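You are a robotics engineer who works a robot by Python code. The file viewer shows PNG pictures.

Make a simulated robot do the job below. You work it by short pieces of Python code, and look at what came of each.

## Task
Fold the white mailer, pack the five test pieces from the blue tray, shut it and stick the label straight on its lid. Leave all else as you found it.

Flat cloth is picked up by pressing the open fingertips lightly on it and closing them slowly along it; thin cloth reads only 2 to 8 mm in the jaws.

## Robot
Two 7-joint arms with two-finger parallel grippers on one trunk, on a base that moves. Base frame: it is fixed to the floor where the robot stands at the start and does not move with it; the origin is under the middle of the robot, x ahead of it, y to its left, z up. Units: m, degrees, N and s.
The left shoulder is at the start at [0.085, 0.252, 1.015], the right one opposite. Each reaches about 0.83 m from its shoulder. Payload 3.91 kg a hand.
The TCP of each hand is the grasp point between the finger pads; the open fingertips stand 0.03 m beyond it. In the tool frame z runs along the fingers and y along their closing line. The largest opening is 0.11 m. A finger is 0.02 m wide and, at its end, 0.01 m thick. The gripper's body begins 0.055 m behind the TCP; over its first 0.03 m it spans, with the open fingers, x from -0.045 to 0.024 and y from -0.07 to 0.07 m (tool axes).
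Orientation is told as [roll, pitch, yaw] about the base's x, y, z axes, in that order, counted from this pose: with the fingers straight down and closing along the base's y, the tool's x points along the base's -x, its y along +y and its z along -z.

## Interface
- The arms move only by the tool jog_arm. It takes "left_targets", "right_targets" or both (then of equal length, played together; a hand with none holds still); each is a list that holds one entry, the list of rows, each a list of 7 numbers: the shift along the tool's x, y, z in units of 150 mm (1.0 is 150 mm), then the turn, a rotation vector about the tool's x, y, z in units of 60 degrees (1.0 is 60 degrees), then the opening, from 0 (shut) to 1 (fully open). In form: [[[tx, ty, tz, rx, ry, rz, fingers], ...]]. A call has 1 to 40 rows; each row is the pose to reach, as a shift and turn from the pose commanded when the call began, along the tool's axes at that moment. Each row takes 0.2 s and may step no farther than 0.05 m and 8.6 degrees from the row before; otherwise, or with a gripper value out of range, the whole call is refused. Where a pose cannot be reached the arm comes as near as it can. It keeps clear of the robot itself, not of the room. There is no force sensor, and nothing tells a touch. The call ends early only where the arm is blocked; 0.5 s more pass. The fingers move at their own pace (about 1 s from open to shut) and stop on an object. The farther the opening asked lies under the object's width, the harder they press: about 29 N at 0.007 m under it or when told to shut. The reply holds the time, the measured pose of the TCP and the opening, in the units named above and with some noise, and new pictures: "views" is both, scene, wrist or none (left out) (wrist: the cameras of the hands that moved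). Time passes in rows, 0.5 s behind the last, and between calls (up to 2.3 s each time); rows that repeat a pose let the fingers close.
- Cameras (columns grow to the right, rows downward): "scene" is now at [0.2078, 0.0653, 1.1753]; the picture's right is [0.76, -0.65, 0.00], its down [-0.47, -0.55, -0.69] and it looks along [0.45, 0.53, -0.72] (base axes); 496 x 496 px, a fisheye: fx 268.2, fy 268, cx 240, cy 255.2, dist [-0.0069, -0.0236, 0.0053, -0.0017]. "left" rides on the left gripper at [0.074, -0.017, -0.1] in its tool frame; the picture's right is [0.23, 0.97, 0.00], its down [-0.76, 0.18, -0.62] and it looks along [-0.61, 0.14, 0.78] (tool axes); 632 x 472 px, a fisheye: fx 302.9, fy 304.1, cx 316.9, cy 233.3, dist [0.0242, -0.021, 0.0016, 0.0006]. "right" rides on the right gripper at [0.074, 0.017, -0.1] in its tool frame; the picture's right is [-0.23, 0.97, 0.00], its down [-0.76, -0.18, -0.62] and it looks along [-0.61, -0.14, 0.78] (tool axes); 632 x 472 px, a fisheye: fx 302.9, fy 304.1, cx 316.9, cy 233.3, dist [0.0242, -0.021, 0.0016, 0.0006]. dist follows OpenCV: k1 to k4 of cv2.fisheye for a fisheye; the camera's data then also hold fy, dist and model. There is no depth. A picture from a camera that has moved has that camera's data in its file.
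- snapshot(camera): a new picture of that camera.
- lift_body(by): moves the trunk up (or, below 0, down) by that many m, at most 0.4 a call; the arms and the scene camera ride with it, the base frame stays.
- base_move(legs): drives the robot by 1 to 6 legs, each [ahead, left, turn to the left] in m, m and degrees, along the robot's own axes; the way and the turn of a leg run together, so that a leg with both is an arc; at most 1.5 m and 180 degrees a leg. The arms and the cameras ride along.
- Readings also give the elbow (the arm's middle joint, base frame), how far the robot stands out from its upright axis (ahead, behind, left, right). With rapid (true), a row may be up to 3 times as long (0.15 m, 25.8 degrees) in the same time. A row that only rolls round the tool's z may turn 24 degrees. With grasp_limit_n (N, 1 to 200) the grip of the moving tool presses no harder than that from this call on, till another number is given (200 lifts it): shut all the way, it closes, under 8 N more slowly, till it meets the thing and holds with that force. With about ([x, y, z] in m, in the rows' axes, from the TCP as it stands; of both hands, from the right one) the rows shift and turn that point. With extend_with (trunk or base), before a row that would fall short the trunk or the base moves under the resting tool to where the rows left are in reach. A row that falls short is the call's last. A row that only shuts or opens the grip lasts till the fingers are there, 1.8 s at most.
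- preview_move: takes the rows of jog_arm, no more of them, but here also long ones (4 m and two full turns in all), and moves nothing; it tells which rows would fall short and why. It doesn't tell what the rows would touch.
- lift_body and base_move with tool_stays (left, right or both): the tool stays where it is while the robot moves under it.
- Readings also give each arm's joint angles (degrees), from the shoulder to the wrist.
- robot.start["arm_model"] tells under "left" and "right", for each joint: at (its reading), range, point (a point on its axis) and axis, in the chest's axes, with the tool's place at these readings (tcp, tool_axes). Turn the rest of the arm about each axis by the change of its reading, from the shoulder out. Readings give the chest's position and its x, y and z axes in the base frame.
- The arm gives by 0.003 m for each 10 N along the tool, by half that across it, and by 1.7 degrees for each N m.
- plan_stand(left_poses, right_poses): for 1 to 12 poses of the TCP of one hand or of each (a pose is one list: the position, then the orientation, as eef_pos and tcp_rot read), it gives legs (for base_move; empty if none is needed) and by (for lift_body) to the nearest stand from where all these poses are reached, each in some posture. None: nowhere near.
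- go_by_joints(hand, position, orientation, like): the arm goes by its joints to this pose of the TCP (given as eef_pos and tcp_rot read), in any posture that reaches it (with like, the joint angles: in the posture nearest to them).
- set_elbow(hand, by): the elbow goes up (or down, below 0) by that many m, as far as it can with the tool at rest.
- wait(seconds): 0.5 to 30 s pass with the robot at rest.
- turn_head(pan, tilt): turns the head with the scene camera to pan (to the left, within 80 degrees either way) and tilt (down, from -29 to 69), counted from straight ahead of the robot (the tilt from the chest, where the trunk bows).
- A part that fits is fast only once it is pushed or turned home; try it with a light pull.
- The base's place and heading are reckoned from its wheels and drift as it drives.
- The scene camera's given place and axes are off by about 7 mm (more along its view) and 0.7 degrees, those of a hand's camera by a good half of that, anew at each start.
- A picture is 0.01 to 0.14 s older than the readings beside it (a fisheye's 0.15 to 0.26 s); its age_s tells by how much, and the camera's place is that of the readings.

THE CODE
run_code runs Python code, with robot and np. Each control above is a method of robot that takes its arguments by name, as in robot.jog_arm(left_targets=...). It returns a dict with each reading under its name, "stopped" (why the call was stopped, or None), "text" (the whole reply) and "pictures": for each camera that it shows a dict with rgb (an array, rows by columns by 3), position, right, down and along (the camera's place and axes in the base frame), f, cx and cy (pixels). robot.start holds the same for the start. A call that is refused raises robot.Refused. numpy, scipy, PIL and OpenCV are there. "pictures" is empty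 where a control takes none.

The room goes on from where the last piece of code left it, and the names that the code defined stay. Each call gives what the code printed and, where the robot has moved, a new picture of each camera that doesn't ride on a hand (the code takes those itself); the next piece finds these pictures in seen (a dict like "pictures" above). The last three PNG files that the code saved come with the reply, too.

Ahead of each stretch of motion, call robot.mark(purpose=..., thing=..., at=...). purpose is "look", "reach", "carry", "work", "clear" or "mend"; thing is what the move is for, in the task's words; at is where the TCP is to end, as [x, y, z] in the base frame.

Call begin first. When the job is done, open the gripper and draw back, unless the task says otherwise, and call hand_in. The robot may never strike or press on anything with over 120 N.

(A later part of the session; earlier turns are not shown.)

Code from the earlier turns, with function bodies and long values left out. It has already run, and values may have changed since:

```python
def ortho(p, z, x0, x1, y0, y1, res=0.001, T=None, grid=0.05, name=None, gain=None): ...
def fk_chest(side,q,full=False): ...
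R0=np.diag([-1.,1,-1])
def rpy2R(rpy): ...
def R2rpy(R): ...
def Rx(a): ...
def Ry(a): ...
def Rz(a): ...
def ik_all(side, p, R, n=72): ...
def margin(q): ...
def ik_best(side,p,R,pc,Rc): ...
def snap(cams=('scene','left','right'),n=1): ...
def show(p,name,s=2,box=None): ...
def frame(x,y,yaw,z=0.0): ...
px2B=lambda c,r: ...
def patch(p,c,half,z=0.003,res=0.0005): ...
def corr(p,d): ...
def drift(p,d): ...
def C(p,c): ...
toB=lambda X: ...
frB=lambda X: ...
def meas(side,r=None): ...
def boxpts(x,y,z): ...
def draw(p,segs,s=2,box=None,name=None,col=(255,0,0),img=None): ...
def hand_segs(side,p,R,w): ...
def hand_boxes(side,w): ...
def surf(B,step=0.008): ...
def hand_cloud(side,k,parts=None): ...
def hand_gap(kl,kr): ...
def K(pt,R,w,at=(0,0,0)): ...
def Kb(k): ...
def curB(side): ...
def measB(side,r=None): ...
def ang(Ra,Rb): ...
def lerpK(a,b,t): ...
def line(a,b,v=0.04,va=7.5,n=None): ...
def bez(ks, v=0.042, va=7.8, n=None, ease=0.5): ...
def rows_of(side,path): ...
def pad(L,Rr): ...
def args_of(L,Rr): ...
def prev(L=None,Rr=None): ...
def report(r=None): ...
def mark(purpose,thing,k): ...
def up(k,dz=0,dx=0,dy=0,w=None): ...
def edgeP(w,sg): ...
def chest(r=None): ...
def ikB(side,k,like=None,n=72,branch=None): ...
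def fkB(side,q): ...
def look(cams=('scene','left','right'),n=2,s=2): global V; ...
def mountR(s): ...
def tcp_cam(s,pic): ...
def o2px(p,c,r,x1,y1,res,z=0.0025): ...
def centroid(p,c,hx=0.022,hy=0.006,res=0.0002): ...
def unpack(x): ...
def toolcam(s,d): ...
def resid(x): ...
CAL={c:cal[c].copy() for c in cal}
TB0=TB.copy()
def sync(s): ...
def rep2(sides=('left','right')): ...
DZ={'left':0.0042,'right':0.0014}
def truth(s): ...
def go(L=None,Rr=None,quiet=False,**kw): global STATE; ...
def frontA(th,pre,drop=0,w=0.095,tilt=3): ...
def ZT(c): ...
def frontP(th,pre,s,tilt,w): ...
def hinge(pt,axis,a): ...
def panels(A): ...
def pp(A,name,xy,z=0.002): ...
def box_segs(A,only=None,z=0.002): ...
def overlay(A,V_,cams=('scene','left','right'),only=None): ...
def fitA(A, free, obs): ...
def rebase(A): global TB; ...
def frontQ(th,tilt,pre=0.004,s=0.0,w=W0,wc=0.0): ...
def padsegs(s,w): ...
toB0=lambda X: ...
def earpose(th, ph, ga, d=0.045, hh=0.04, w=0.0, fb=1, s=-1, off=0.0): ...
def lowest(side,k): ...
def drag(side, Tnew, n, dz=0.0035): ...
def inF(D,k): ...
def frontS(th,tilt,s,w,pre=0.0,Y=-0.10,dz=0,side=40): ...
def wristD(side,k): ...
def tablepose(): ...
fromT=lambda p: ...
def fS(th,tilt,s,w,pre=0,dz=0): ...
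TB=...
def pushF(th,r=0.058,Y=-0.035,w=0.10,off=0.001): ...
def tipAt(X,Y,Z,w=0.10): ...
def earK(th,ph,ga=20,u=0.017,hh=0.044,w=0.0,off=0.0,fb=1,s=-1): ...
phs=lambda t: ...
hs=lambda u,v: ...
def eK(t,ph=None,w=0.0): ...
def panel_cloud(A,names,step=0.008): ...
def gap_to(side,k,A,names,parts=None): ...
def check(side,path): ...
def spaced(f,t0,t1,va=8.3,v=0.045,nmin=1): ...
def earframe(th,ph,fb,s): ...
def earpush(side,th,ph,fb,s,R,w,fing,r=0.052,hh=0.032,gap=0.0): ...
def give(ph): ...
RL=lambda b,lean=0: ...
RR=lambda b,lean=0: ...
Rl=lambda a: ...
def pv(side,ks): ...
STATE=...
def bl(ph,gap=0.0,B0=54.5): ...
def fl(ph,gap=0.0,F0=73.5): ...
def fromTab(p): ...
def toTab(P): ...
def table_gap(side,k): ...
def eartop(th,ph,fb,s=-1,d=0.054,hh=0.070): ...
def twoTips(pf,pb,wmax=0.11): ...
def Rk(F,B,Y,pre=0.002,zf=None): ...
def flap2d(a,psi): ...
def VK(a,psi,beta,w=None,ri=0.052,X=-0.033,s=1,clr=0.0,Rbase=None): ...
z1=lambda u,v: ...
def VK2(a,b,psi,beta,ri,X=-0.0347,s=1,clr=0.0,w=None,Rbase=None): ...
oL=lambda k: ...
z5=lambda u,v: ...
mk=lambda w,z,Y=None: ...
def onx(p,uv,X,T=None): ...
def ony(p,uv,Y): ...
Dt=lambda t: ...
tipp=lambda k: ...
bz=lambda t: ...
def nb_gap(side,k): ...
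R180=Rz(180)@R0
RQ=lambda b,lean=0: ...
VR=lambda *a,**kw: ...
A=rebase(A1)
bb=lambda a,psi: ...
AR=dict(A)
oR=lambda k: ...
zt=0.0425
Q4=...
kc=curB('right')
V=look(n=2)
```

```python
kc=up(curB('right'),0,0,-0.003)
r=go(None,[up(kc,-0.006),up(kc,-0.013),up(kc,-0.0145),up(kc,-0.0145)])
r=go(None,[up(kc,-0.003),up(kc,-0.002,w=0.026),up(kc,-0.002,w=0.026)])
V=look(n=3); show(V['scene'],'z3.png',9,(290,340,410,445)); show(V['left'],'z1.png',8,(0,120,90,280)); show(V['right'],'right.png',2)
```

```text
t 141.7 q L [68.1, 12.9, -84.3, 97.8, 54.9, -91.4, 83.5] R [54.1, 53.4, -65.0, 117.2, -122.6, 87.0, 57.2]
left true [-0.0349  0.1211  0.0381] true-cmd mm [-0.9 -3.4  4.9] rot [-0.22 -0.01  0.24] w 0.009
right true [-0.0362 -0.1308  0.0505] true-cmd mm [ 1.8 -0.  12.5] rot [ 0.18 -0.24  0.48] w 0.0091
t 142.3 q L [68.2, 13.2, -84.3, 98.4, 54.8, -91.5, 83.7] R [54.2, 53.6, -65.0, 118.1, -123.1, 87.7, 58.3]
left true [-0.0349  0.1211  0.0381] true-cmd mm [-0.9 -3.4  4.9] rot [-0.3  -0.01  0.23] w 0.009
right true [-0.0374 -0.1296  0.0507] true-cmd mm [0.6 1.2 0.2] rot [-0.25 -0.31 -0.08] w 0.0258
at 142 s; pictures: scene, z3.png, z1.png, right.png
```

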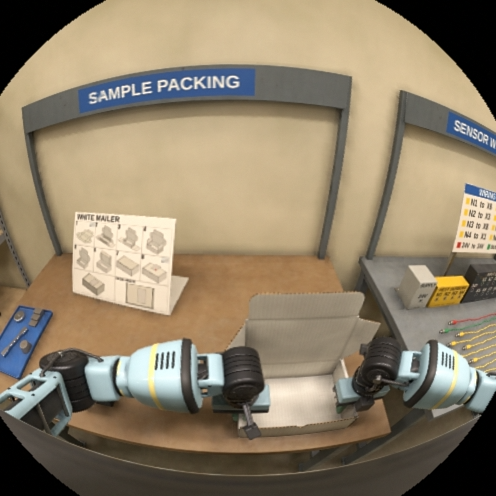

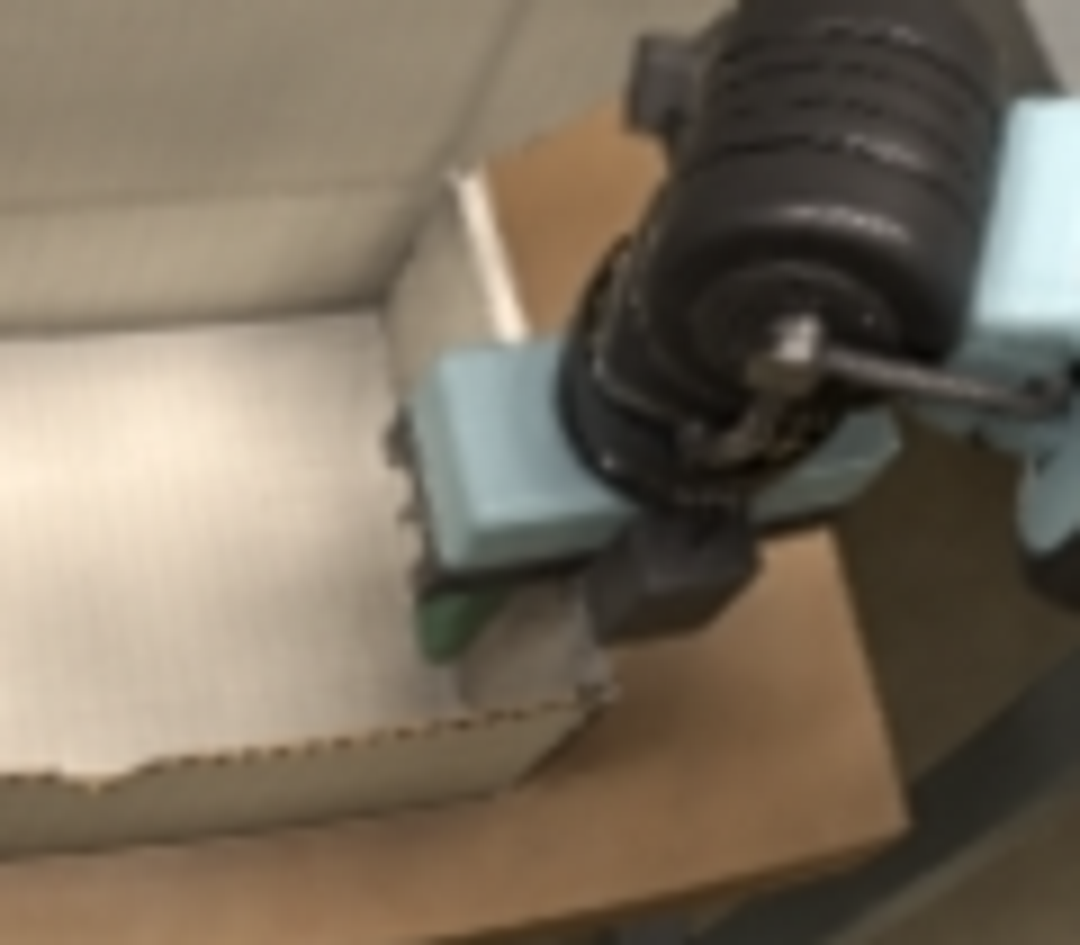

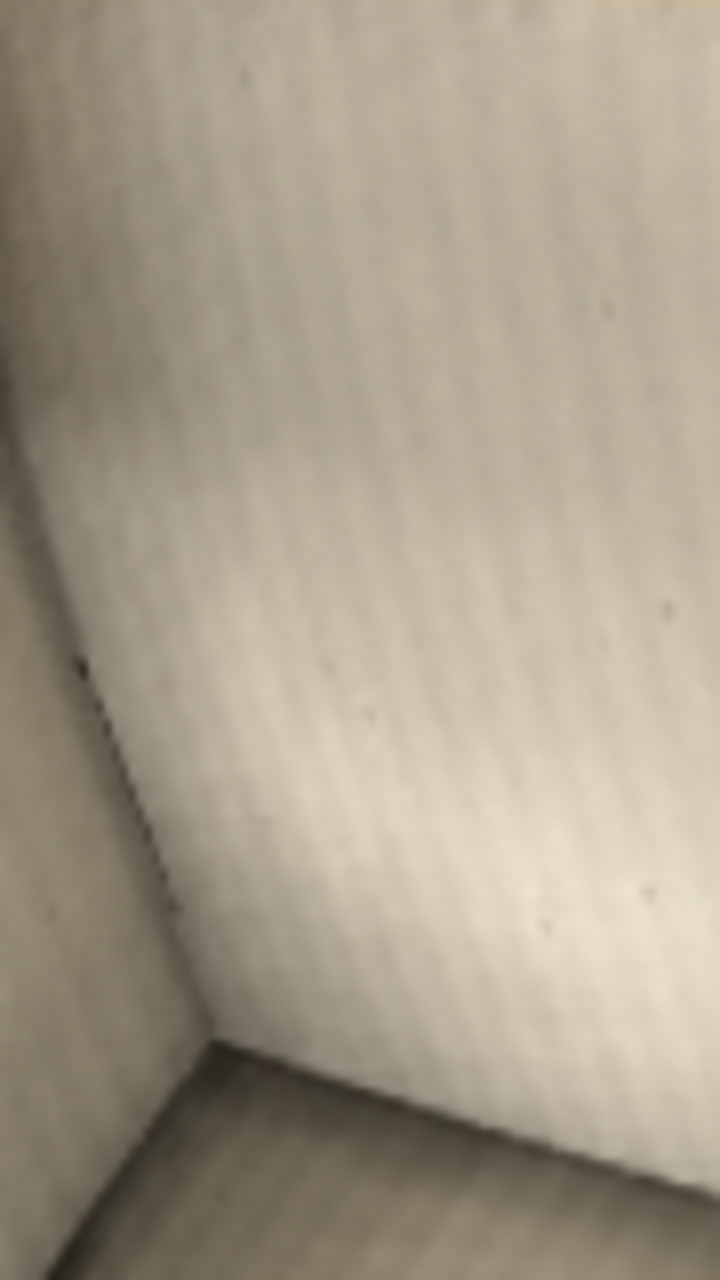

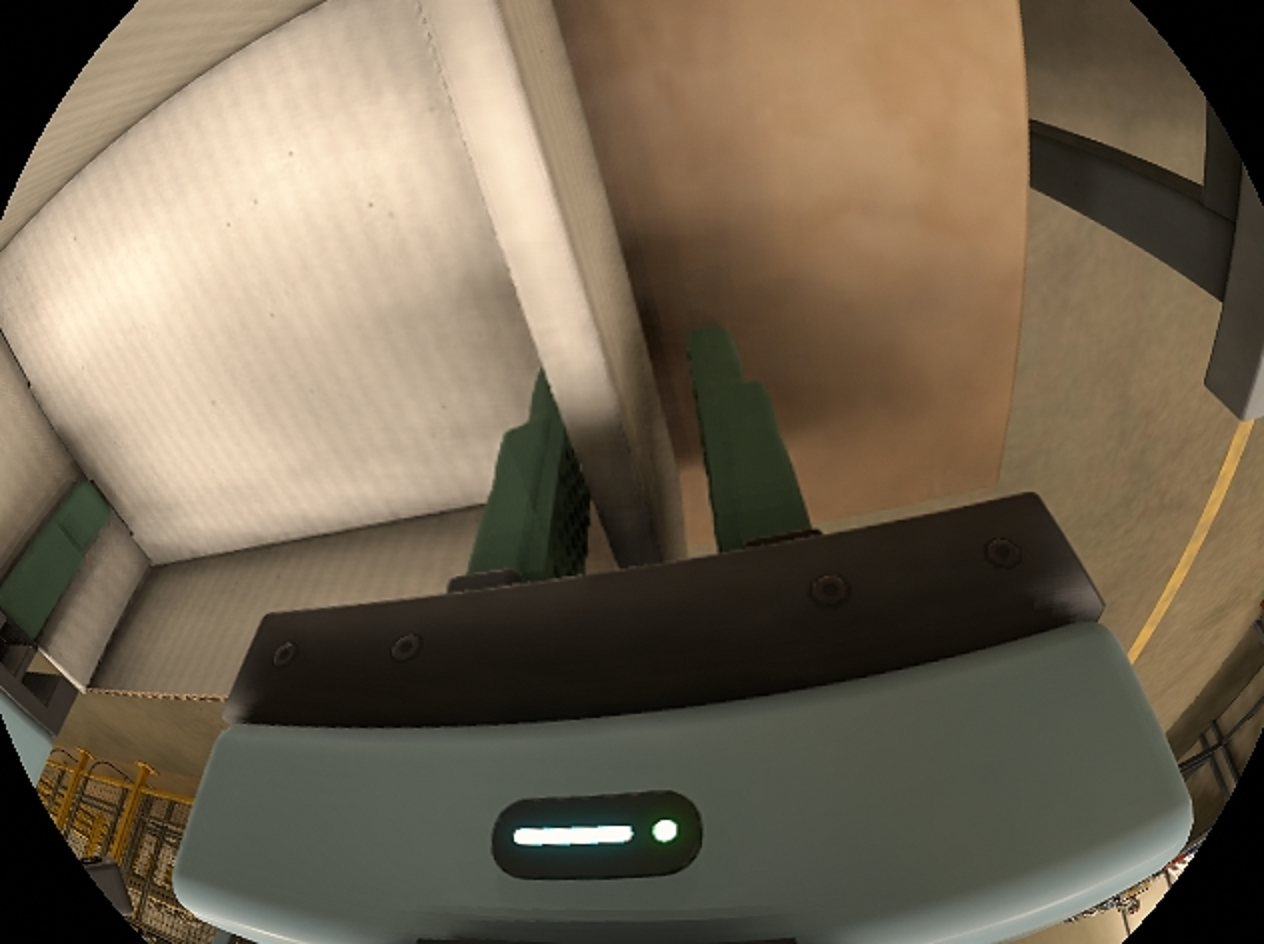

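```python
import inspect
V=look()
print(STATE['text'])
rep2()
print(A)
print({k:(v if k!='rgb' else None) for k,v in V['scene'].items()})
```

```text
t: 142.3
left_eef_pos: [0.4579, 0.3403, 0.8379]
left_tcp_rot: [-0.3, -0.1, 21.0]
left_width: 0.009
left_joint angles: [68.2, 13.2, -84.3, 98.4, 54.8, -91.5, 83.7]
left_elbow: [0.2964, 0.6045, 1.0392]
right_eef_pos: [0.5455, 0.1044, 0.8513]
right_tcp_rot: [0.3, 0.3, -159.5]
right_width: 0.0258
right_joint angles: [54.2, 53.6, -65.0, 118.1, -123.1, 87.7, 58.3]
right_elbow: [0.4599, -0.1889, 1.0698]
right joints allow a turn about the tool's z of: [140.0, -240.0]
trunk travel left (down, up): [-0.484, 0.031]
robot x, y, heading: [0.1213, 0.2209, 20.3]
stands out: [0.459, 0.28, 0.355, 0.578]
chest position: [0.1277, 0.2242, 1.2351]
chest axes: [[0.9096, 0.3328, -0.2486], [-0.3436, 0.9391, -0.0001], [0.2335, 0.0855, 0.9686]]
head pan, tilt: [0.0, 35.1]
left true [-0.0349  0.1211  0.0381] true-cmd mm [-0.9 -3.4  4.9] rot [-0.3  -0.01  0.23] w 0.009
right true [-0.0374 -0.1296  0.0507] true-cmd mm [0.6 1.2 0.2] rot [-0.25 -0.31 -0.08] w 0.0258
{'x': 0, 'y': 0, 'yaw': 0, 'F': 89.5, 'B': 89.5, 'lid': np.float64(1.699884263311976), 'tuck': 0, 'eFL': 90, 'eFR': 90, 'eBL': 90, 'eBR': 90, 'aL': 90, 'bL': 90, 'cL': 90, 'aR': 90, 'bR': 90, 'cR': 90, 'dL': 60, 'dR': 0}
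{'position': array([0.2446, 0.2663, 1.4235]), 'right': array([ 0.3542, -0.9351,  0.0132]), 'down': array([-0.5343, -0.214 , -0.8178]), 'along': array([ 0.7675,  0.2826, -0.5754]), 'f': 268.2, 'cx': 240.0, 'cy': 255.2, 'fy': 268.0, 'dist': array([-0.0069, -0.0236,  0.0053, -0.0017]), 'model': 'fisheye', 'age_s': 0.188, 'rgb': None}
at 142 s; pictures: scene.png, left.png, right.png
```

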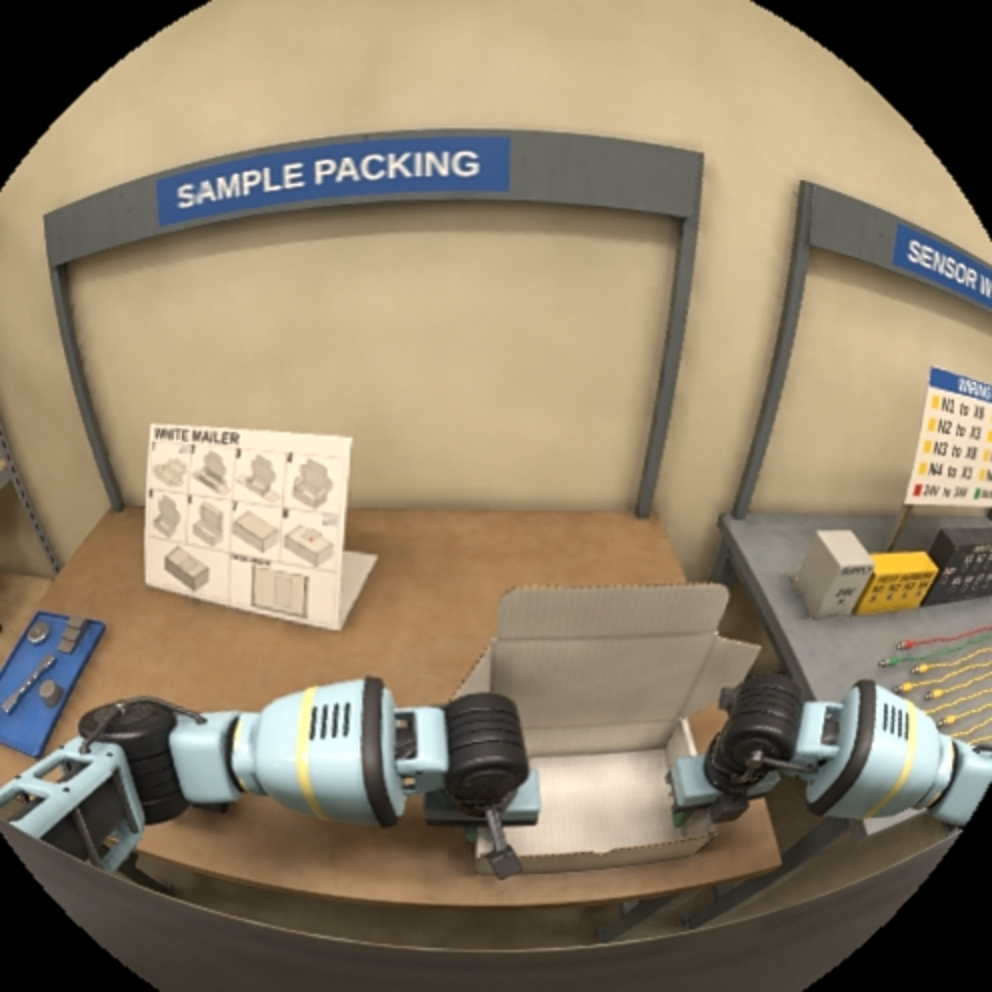

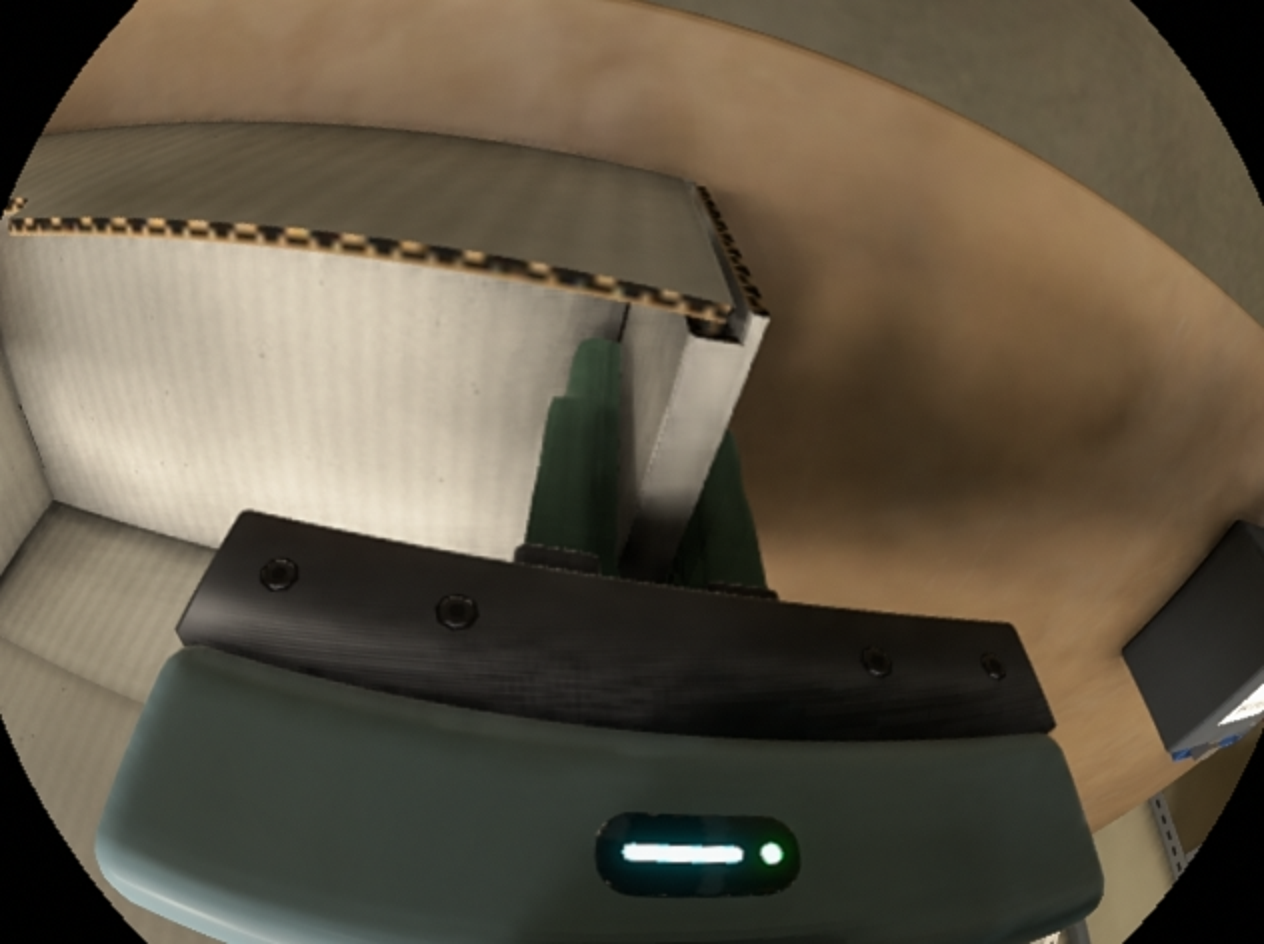

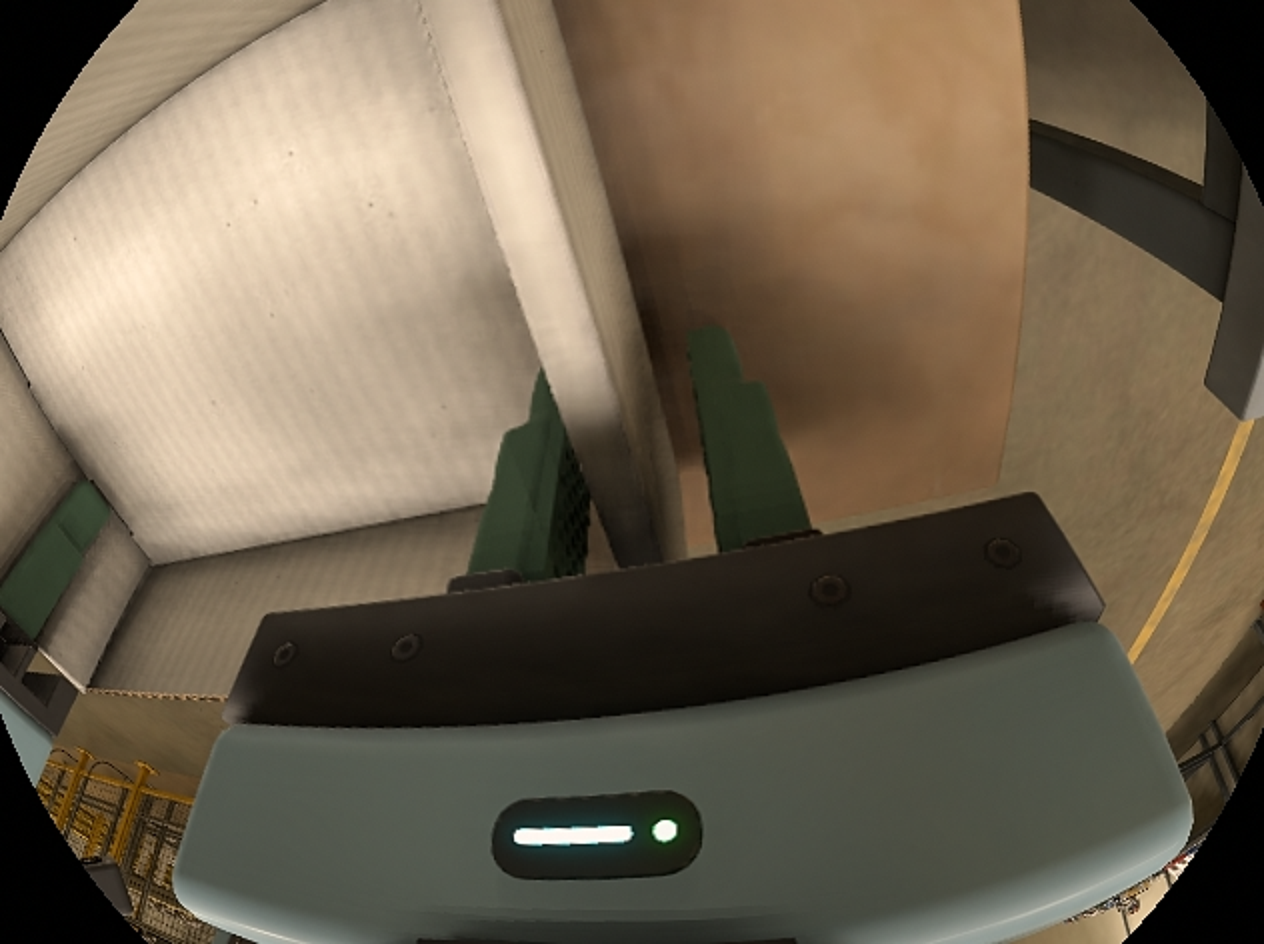

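```python
S_=snap(('scene',),8); p=C(S_['scene'],'scene')
show(p,'a.png',8,(0,290,75,390))
ortho(p,0.005,-0.25,0.3,0.45,1.0,res=0.0006,T=TB0,name='b.png')
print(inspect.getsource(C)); print(CAL); print(DZ)
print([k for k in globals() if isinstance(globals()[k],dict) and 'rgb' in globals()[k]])
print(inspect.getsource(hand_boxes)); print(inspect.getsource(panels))
```

```text
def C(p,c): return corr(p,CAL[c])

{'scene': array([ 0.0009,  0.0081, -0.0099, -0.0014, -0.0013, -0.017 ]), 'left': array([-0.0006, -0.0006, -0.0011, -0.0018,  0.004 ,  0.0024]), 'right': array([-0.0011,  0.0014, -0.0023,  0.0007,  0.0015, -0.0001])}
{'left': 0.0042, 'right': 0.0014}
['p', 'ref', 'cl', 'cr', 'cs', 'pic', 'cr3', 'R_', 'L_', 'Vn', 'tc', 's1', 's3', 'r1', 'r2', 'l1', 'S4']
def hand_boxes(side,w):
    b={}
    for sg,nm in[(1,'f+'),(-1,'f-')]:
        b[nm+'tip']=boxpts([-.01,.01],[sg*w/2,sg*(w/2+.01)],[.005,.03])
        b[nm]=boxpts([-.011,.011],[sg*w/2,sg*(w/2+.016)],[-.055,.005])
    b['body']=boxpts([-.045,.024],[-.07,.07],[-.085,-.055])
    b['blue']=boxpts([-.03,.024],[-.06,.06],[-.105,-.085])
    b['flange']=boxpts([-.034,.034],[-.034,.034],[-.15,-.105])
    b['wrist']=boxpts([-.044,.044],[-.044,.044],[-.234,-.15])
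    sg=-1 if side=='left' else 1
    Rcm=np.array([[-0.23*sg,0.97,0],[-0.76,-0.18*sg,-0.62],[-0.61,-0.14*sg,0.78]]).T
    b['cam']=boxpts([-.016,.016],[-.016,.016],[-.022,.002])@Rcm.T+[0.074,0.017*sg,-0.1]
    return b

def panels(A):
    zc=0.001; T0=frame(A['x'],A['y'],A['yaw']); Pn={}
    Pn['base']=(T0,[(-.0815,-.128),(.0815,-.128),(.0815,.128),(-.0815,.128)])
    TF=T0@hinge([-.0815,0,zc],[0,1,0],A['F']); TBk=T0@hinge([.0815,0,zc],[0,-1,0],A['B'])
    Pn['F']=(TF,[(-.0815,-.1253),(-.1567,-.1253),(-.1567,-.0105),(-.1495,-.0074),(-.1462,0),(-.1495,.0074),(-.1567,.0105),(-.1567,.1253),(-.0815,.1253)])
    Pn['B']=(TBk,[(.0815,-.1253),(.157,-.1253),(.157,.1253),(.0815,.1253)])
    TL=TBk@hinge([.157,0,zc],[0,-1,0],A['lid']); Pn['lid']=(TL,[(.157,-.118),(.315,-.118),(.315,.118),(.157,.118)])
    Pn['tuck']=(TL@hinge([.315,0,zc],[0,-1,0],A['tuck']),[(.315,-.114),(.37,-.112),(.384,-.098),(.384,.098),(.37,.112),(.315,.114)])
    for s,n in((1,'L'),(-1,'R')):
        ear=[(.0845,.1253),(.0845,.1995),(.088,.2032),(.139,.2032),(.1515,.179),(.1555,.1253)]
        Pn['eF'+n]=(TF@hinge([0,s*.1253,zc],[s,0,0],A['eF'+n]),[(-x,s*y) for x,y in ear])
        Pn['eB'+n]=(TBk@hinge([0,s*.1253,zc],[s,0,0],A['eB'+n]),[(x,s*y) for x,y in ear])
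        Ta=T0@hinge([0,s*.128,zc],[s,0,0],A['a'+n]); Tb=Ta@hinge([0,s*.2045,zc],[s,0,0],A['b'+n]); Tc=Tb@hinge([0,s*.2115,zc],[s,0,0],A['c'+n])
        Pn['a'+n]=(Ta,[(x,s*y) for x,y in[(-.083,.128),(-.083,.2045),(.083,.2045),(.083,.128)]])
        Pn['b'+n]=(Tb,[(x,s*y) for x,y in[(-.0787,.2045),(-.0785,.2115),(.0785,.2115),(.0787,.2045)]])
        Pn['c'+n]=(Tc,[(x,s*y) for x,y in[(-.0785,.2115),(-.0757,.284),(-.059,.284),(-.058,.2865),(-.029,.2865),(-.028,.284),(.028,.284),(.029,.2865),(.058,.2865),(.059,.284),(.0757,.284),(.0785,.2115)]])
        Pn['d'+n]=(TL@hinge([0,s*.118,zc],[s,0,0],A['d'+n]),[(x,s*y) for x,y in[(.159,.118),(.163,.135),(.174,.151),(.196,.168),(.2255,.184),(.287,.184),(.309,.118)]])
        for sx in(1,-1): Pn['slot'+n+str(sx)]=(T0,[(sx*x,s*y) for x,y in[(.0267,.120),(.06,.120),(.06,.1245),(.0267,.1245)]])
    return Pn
at 142 s; pictures: a.png, b.png
```

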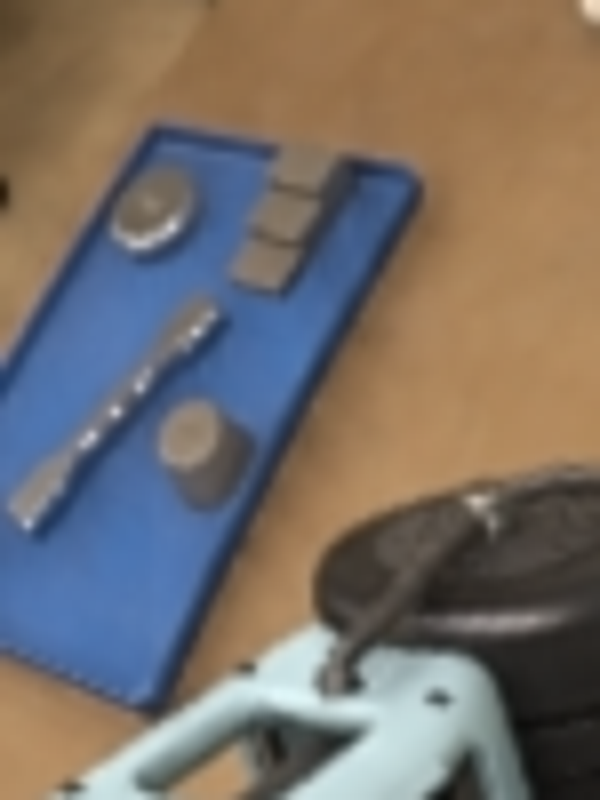

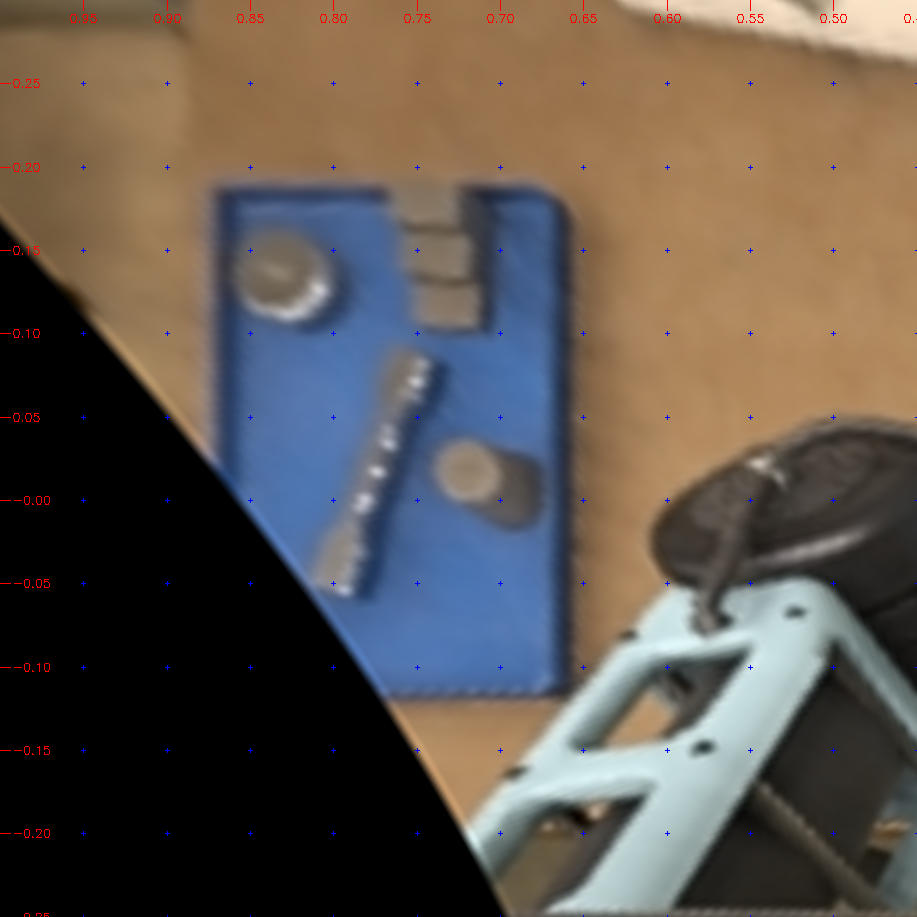

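```python
ps=C(robot.start['pictures']['scene'],'scene')
show(ps,'a.png',2)
ortho(ps,0.005,-0.25,0.3,0.25,1.0,res=0.0007,T=TB0,name='b.png')
print(robot.start['arm_model']['left'])
```

```text
{'at': [62.15, 116.79, 2.52, 126.06, 128.41, -99.25, 33.37], 'range': [[-66.0, 170.0], [-23.0, 147.0], [-147.0, 147.0], [2.0, 144.0], [-164.0, 164.0], [-115.0, 115.0], [-172.0, 172.0]], 'point': [[0.02, 0.182, 0.0], [0.02, 0.252, 0.0], [-0.0198, 0.3411, 0.021], [-0.0997, 0.5485, 0.0971], [-0.0443, 0.5166, 0.1776], [0.0776, 0.4035, 0.304], [0.1092, 0.4035, 0.2589]], 'axis': [[0.0, -1.0, 0.0], [0.4671, 0.0, 0.8842], [0.3985, -0.8927, -0.2105], [0.8091, 0.4503, -0.3777], [-0.5838, 0.5414, -0.605], [-0.4494, -0.8361, -0.3146], [-0.5735, 0.0, 0.8192]], 'slides': [False, False, False, False, False, False, False], 'tcp': [0.1866, 0.4035, 0.1484], 'tool_axes': [[-0.8192, -0.0017, -0.5735], [-0.0014, 1.0, -0.001], [0.5735, 0.0, -0.8192]]}
at 142 s; pictures: a.png, b.png
```

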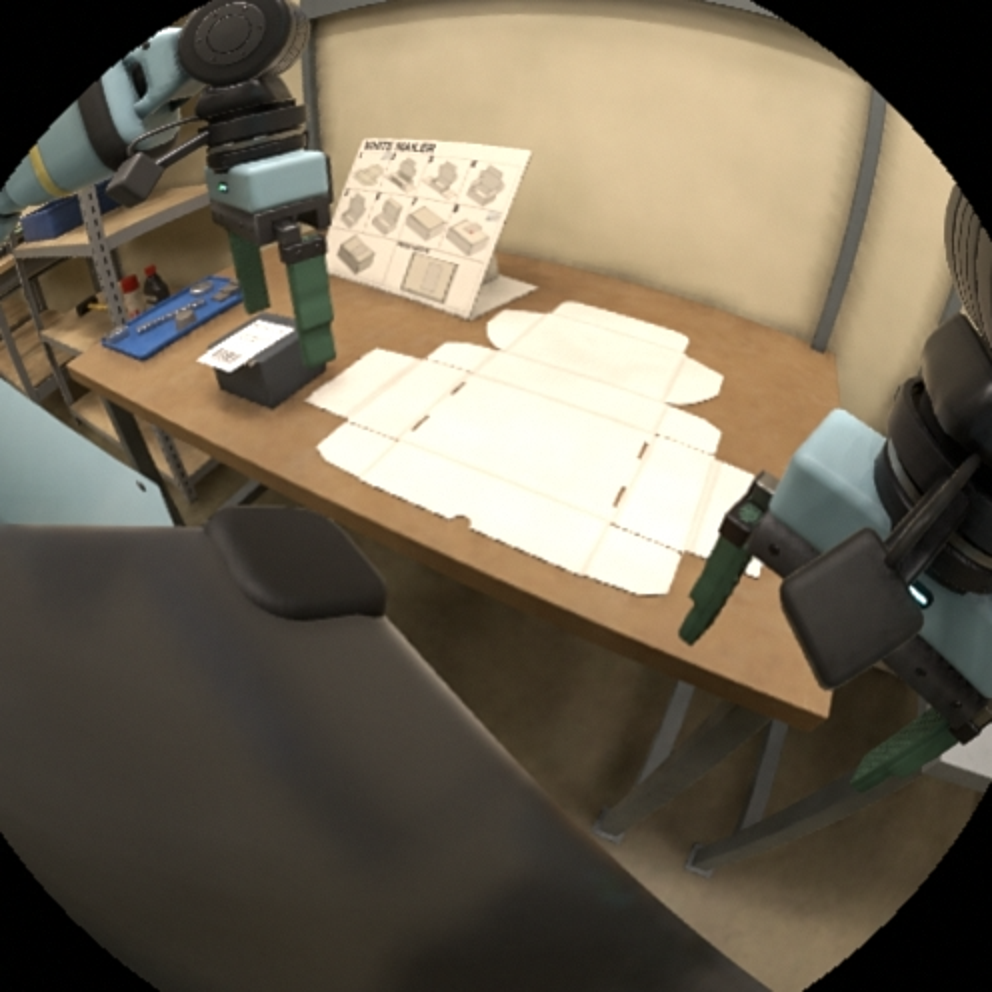

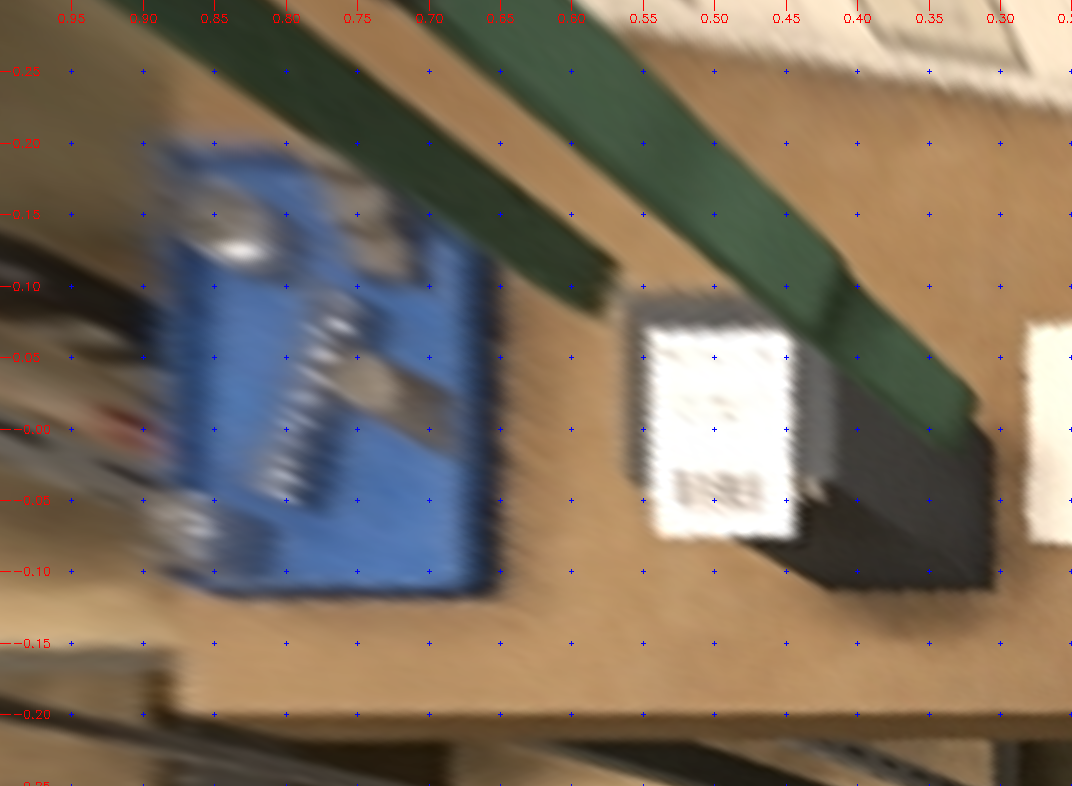

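```python
def chestT(X,Y,hd,lift):
    # chest pose in table frame
    f=-lift/0.208; ah=0.007+f*0.061; pit=14.4+f*20.5; z=1.2351+lift-TB0[2,3]
    Rc=Rz(hd)@Ry(pit); return np.array([X,Y,0])+Rz(hd)@np.array([ah,0,z]),Rc
def ikT(side,p,R,ch,branch=None,n=48):
    pc,Rc=ch; sol=ik_all(side,Rc.T@(np.array(p)-pc),Rc.T@R,n)
    if branch is not None: sol=[s for s in sol if np.sign(s[0][5])==branch]
    S=Rc@np.array([0.02,0.252 if side=='left' else -0.252,0])+pc; D=np.linalg.norm(np.array(p)-0.19*R[:,2]-S)
    if not sol: return (round(D,3),None)
    q,e=max(sol,key=lambda s:margin(s[0]))
    return round(D,3),round(margin(q)),np.round(q).astype(int).tolist(),np.round(Rc@e+pc,2).tolist()
for X,Y,hd,lift in [(-0.457,0.30,0,0),(-0.457,0.30,0,-0.1),(-0.457,0.32,0,-0.15),(-0.43,0.30,0,-0.1),(-0.457,0.34,-12,-0.1)]:
    ch=chestT(X,Y,hd,lift); print('---',X,Y,hd,lift)
    for nm,p,yaw in [('disc',(0.133,0.825,0.035),20),('step',(0.135,0.72,0.035),0),('bone',(0.015,0.765,0.035),-20),('blk',(-0.08,0.83,0.035),0),('boxC',(-0.06,0.14,0.035),-60),('boxR',(-0.06,0.08,0.035),-60),('boxRf',(-0.03,0.08,0.035),-90),('boxUp',(-0.06,0.1,0.14),-60)]:
        print(nm,ikT('left',p,Rz(yaw)@R0,ch,branch=-1))
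```

```text
--- -0.457 0.3 0 0
disc (np.float64(0.66), None)
step (np.float64(0.625), 36, [75, 31, -59, 38, 63, -79, 2], [-0.16, 0.7, 0.3])
bone (np.float64(0.536), 50, [82, 61, -93, 78, 83, -65, -1], [-0.26, 0.83, 0.36])
blk (np.float64(0.493), 51, [58, 77, -70, 91, 79, -64, 14], [-0.35, 0.87, 0.36])
boxC (np.float64(0.592), 6, [76, -17, -92, 57, 64, -81, 16], [-0.16, 0.43, 0.28])
boxR (np.float64(0.635), -11, [75, -34, -90, 29, 64, -77, 6], [-0.2, 0.34, 0.31])
boxRf (np.float64(0.653), None)
boxUp (np.float64(0.593), 0, [88, -23, -89, 56, 74, -88, 19], [-0.15, 0.4, 0.35])
--- -0.457 0.3 0 -0.1
disc (np.float64(0.61), 39, [108, 49, -100, 48, 97, -76, 18], [-0.16, 0.78, 0.3])
step (np.float64(0.573), 39, [113, 47, -108, 65, 97, -73, 17], [-0.16, 0.78, 0.31])
bone (np.float64(0.48), 39, [114, 70, -108, 94, 89, -72, 4], [-0.26, 0.86, 0.32])
blk (np.float64(0.438), 39, [-18, 92, 22, 105, 86, -71, 17], [-0.37, 0.88, 0.33])
boxC (np.float64(0.546), 10, [97, -13, -90, 75, 73, -90, 28], [-0.1, 0.45, 0.24])
boxR (np.float64(0.592), -3, [97, -26, -89, 57, 72, -88, 22], [-0.13, 0.38, 0.24])
boxRf (np.float64(0.61), -5, [97, -28, -88, 47, 72, -87, -14], [-0.13, 0.37, 0.25])
boxUp (np.float64(0.567), 2, [113, -21, -89, 67, 89, -91, 28], [-0.1, 0.41, 0.32])
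--- -0.457 0.32 0 -0.15
disc (np.float64(0.582), 35, [121, 55, -103, 61, 97, -80, 26], [-0.17, 0.83, 0.28])
step (np.float64(0.547), 38, [125, 50, -109, 74, 98, -77, 23], [-0.15, 0.81, 0.29])
bone (np.float64(0.45), 33, [-33, 111, 46, 102, 96, -71, 8], [-0.26, 0.88, 0.32])
blk (np.float64(0.406), 31, [122, 93, -102, 113, 86, -82, 20], [-0.38, 0.91, 0.27])
boxC (np.float64(0.545), 6, [108, -17, -88, 75, 78, -92, 31], [-0.08, 0.45, 0.22])
boxR (np.float64(0.594), -6, [111, -29, -91, 56, 83, -88, 25], [-0.12, 0.38, 0.24])
boxRf (np.float64(0.611), -8, [111, -31, -90, 47, 82, -88, -12], [-0.12, 0.37, 0.24])
boxUp (np.float64(0.578), -2, [127, -25, -89, 63, 98, -91, 28], [-0.1, 0.41, 0.32])
--- -0.43 0.3 0 -0.1
disc (np.float64(0.586), 40, [108, 56, -100, 59, 95, -75, 23], [-0.17, 0.81, 0.3])
step (np.float64(0.547), 39, [107, 53, -97, 74, 89, -76, 21], [-0.15, 0.8, 0.3])
bone (np.float64(0.457), 37, [95, 75, -85, 100, 83, -78, 5], [-0.27, 0.87, 0.29])
blk (np.float64(0.419), 34, [70, 94, -67, 110, 85, -70, 17], [-0.36, 0.89, 0.33])
boxC (np.float64(0.529), 10, [96, -13, -90, 80, 72, -91, 33], [-0.07, 0.45, 0.23])
boxR (np.float64(0.577), -2, [96, -25, -90, 63, 72, -89, 28], [-0.1, 0.39, 0.24])
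boxRf (np.float64(0.594), -3, [97, -26, -89, 56, 72, -88, -8], [-0.1, 0.38, 0.24])
boxUp (np.float64(0.551), 3, [113, -20, -89, 73, 89, -91, 33], [-0.07, 0.41, 0.32])
--- -0.457 0.34 -12 -0.1
disc (np.float64(0.555), 41, [106, 73, -98, 71, 93, -74, 31], [-0.16, 0.85, 0.31])
step (np.float64(0.518), 39, [104, 68, -94, 83, 88, -76, 28], [-0.14, 0.83, 0.3])
bone (np.float64(0.425), 36, [18, 85, -7, 108, 81, -78, 11], [-0.26, 0.89, 0.29])
blk (np.float64(0.386), 27, [122, 110, -115, 117, 80, -76, 21], [-0.37, 0.91, 0.3])
boxC (np.float64(0.534), 17, [101, -6, -93, 79, 77, -86, 37], [-0.05, 0.45, 0.25])
boxR (np.float64(0.584), 5, [101, -18, -93, 60, 79, -85, 31], [-0.09, 0.39, 0.26])
boxRf (np.float64(0.599), 4, [102, -19, -92, 53, 79, -84, -5], [-0.09, 0.38, 0.26])
boxUp (np.float64(0.557), 10, [113, -13, -88, 71, 88, -92, 35], [-0.06, 0.41, 0.32])
at 142 s; pictures: none, as the robot has not moved
```

```python
tg=[('disc',(0.133,0.825,0.035),20),('step',(0.135,0.72,0.035),0),('blk',(-0.08,0.83,0.035),0),('boxR',(-0.085,0.075,0.035),-60),('boxRf',(-0.04,0.085,0.035),-80),('boxUp',(-0.07,0.085,0.13),-60)]
res=[]
for hd in (0,-10,-20):
  for lift in (0,-0.06,-0.12):
    for Y in (0.2,0.24,0.28,0.32,0.36):
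        ch=chestT(-0.457,Y,hd,lift); rr=[ikT('left',p,Rz(yaw)@R0,ch,branch=-1,n=24) for nm,p,yaw in tg]
        Dm=max(r[0] for r in rr); mg=min((r[1] if r[1] is not None else -99) for r in rr)
        if Dm<0.635 and mg>0: print(hd,lift,Y,'Dmax',Dm,'margin',mg,[float(r[0]) for r in rr])
```

```text
0 -0.12 0.24 Dmax 0.631 margin 9 [0.631, 0.585, 0.471, 0.527, 0.548, 0.522]
0 -0.12 0.28 Dmax 0.611 margin 1 [0.611, 0.57, 0.443, 0.559, 0.578, 0.554]
-10 -0.06 0.24 Dmax 0.627 margin 20 [0.627, 0.578, 0.477, 0.517, 0.536, 0.499]
-10 -0.06 0.28 Dmax 0.606 margin 13 [0.606, 0.562, 0.448, 0.549, 0.566, 0.532]
-10 -0.06 0.32 Dmax 0.597 margin 5 [0.587, 0.55, 0.422, 0.582, 0.597, 0.565]
-10 -0.12 0.2 Dmax 0.628 margin 28 [0.628, 0.571, 0.486, 0.459, 0.48, 0.453]
-10 -0.12 0.24 Dmax 0.604 margin 21 [0.604, 0.552, 0.454, 0.491, 0.51, 0.485]
-10 -0.12 0.28 Dmax 0.582 margin 14 [0.582, 0.536, 0.424, 0.525, 0.541, 0.518]
-10 -0.12 0.32 Dmax 0.574 margin 6 [0.562, 0.522, 0.395, 0.559, 0.574, 0.552]
-20 0 0.24 Dmax 0.632 margin 29 [0.632, 0.581, 0.495, 0.515, 0.532, 0.485]
-20 0 0.28 Dmax 0.611 margin 23 [0.611, 0.565, 0.466, 0.546, 0.561, 0.517]
-20 0 0.32 Dmax 0.592 margin 15 [0.591, 0.551, 0.44, 0.578, 0.592, 0.55]
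-20 0 0.36 Dmax 0.624 margin 5 [0.573, 0.54, 0.415, 0.611, 0.624, 0.584]
-20 -0.06 0.2 Dmax 0.631 margin 31 [0.631, 0.571, 0.5, 0.449, 0.468, 0.429]
-20 -0.06 0.24 Dmax 0.606 margin 31 [0.606, 0.551, 0.468, 0.48, 0.497, 0.461]
-20 -0.06 0.28 Dmax 0.583 margin 25 [0.583, 0.534, 0.437, 0.513, 0.528, 0.494]
-20 -0.06 0.32 Dmax 0.562 margin 18 [0.562, 0.519, 0.408, 0.547, 0.56, 0.528]
-20 -0.06 0.36 Dmax 0.593 margin 10 [0.543, 0.506, 0.381, 0.581, 0.593, 0.563]
-20 -0.12 0.2 Dmax 0.612 margin 33 [0.612, 0.549, 0.483, 0.419, 0.438, 0.412]
-20 -0.12 0.24 Dmax 0.586 margin 32 [0.586, 0.528, 0.449, 0.453, 0.469, 0.445]
-20 -0.12 0.28 Dmax 0.561 margin 26 [0.561, 0.509, 0.416, 0.487, 0.501, 0.478]
-20 -0.12 0.32 Dmax 0.539 margin 19 [0.539, 0.492, 0.385, 0.522, 0.535, 0.513]
-20 -0.12 0.36 Dmax 0.569 margin 12 [0.519, 0.479, 0.355, 0.557, 0.569, 0.549]
at 142 s; pictures: none, as the robot has not moved
```

```python
TBold=TB.copy()
TB2=TB0@frame(-0.05,0.135,-20)
M=np.linalg.inv(TB)@TB2
kL=truth('left'); kL=(kL[0],R0,curB('left')[2]); print('L cmd w',curB('left')[2])
off=np.array([-0.035,0.125,0.0385])
kEnd=(M[:3,:3]@off+M[:3,3],M[:3,:3]@R0,kL[2]); print(kEnd[0])
kR=curB('right')
Rp=[up(kR,0.015,-0.001),up(kR,0.045,-0.004),up(kR,0.072,-0.012,-0.008),up(kR,0.085,-0.022,-0.035),up(kR,0.088,-0.026,-0.05)]
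Lp=[up(kL,-0.001),kL,up(kL,0.002)]+bez([up(kL,0.002),up(kL,0.04),up(kEnd,0.04),up(kEnd,0.0)],v=0.036)+[kEnd]
print(check('left',Lp),check('right',Rp),len(Lp))
for k in Lp: print(np.round(toTab(k[0])[0],3))
prev(Lp,Rp)
print([round(gap_to('right',k,A,['lid','tuck','dR']),3) for k in Rp])
```

```text
L cmd w 0.0
[0.0299 0.3944 0.0385]
[] [] 14
[-0.105 -0.009  0.037]
[-0.105 -0.009  0.038]
[-0.105 -0.009  0.04 ]
[-0.1    0.01   0.056]
[-0.093  0.042  0.063]
[-0.085  0.073  0.066]
[-0.078  0.106  0.068]
[-0.07   0.138  0.068]
[-0.063  0.17   0.067]
[-0.055  0.202  0.064]
[-0.047  0.233  0.058]
[-0.042  0.257  0.049]
[-0.04   0.264  0.038]
[-0.04   0.264  0.038]
rows 14 min hand gap 0.112 at 0
every row is in reach
[0.016, 0.019, 0.028, 0.048, 0.055]
at 142 s; pictures: scene
```

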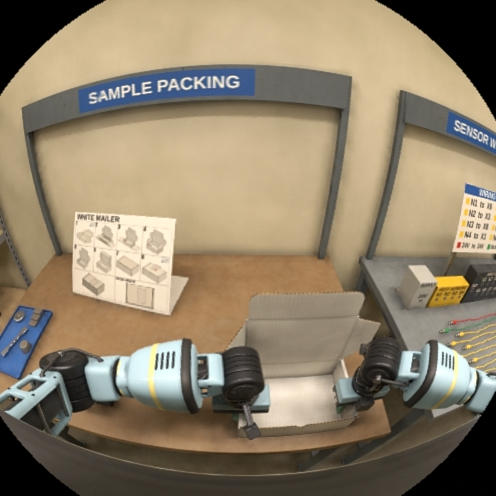

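```python
mark('carry','white mailer',kEnd)
r=go(Lp,Rp)
V=look()
```

```text
t 145.4 q L [71.2, 51.2, -82.1, 104.2, 65.5, -77.6, 35.1] R [57.2, 66.9, -57.2, 129.8, -110.5, 92.0, 57.0]
left true [0.029  0.3927 0.0374] true-cmd mm [-0.8 -1.8 -1.1] rot [-0.12  0.1   0.3 ] w 0.009
right true [-0.0645 -0.1799  0.1379] true-cmd mm [-0.5  0.9 -0.6] rot [-0.34  0.1  -0.08] w 0.0258
at 145 s; pictures: scene, scene.png, left.png, right.png
```

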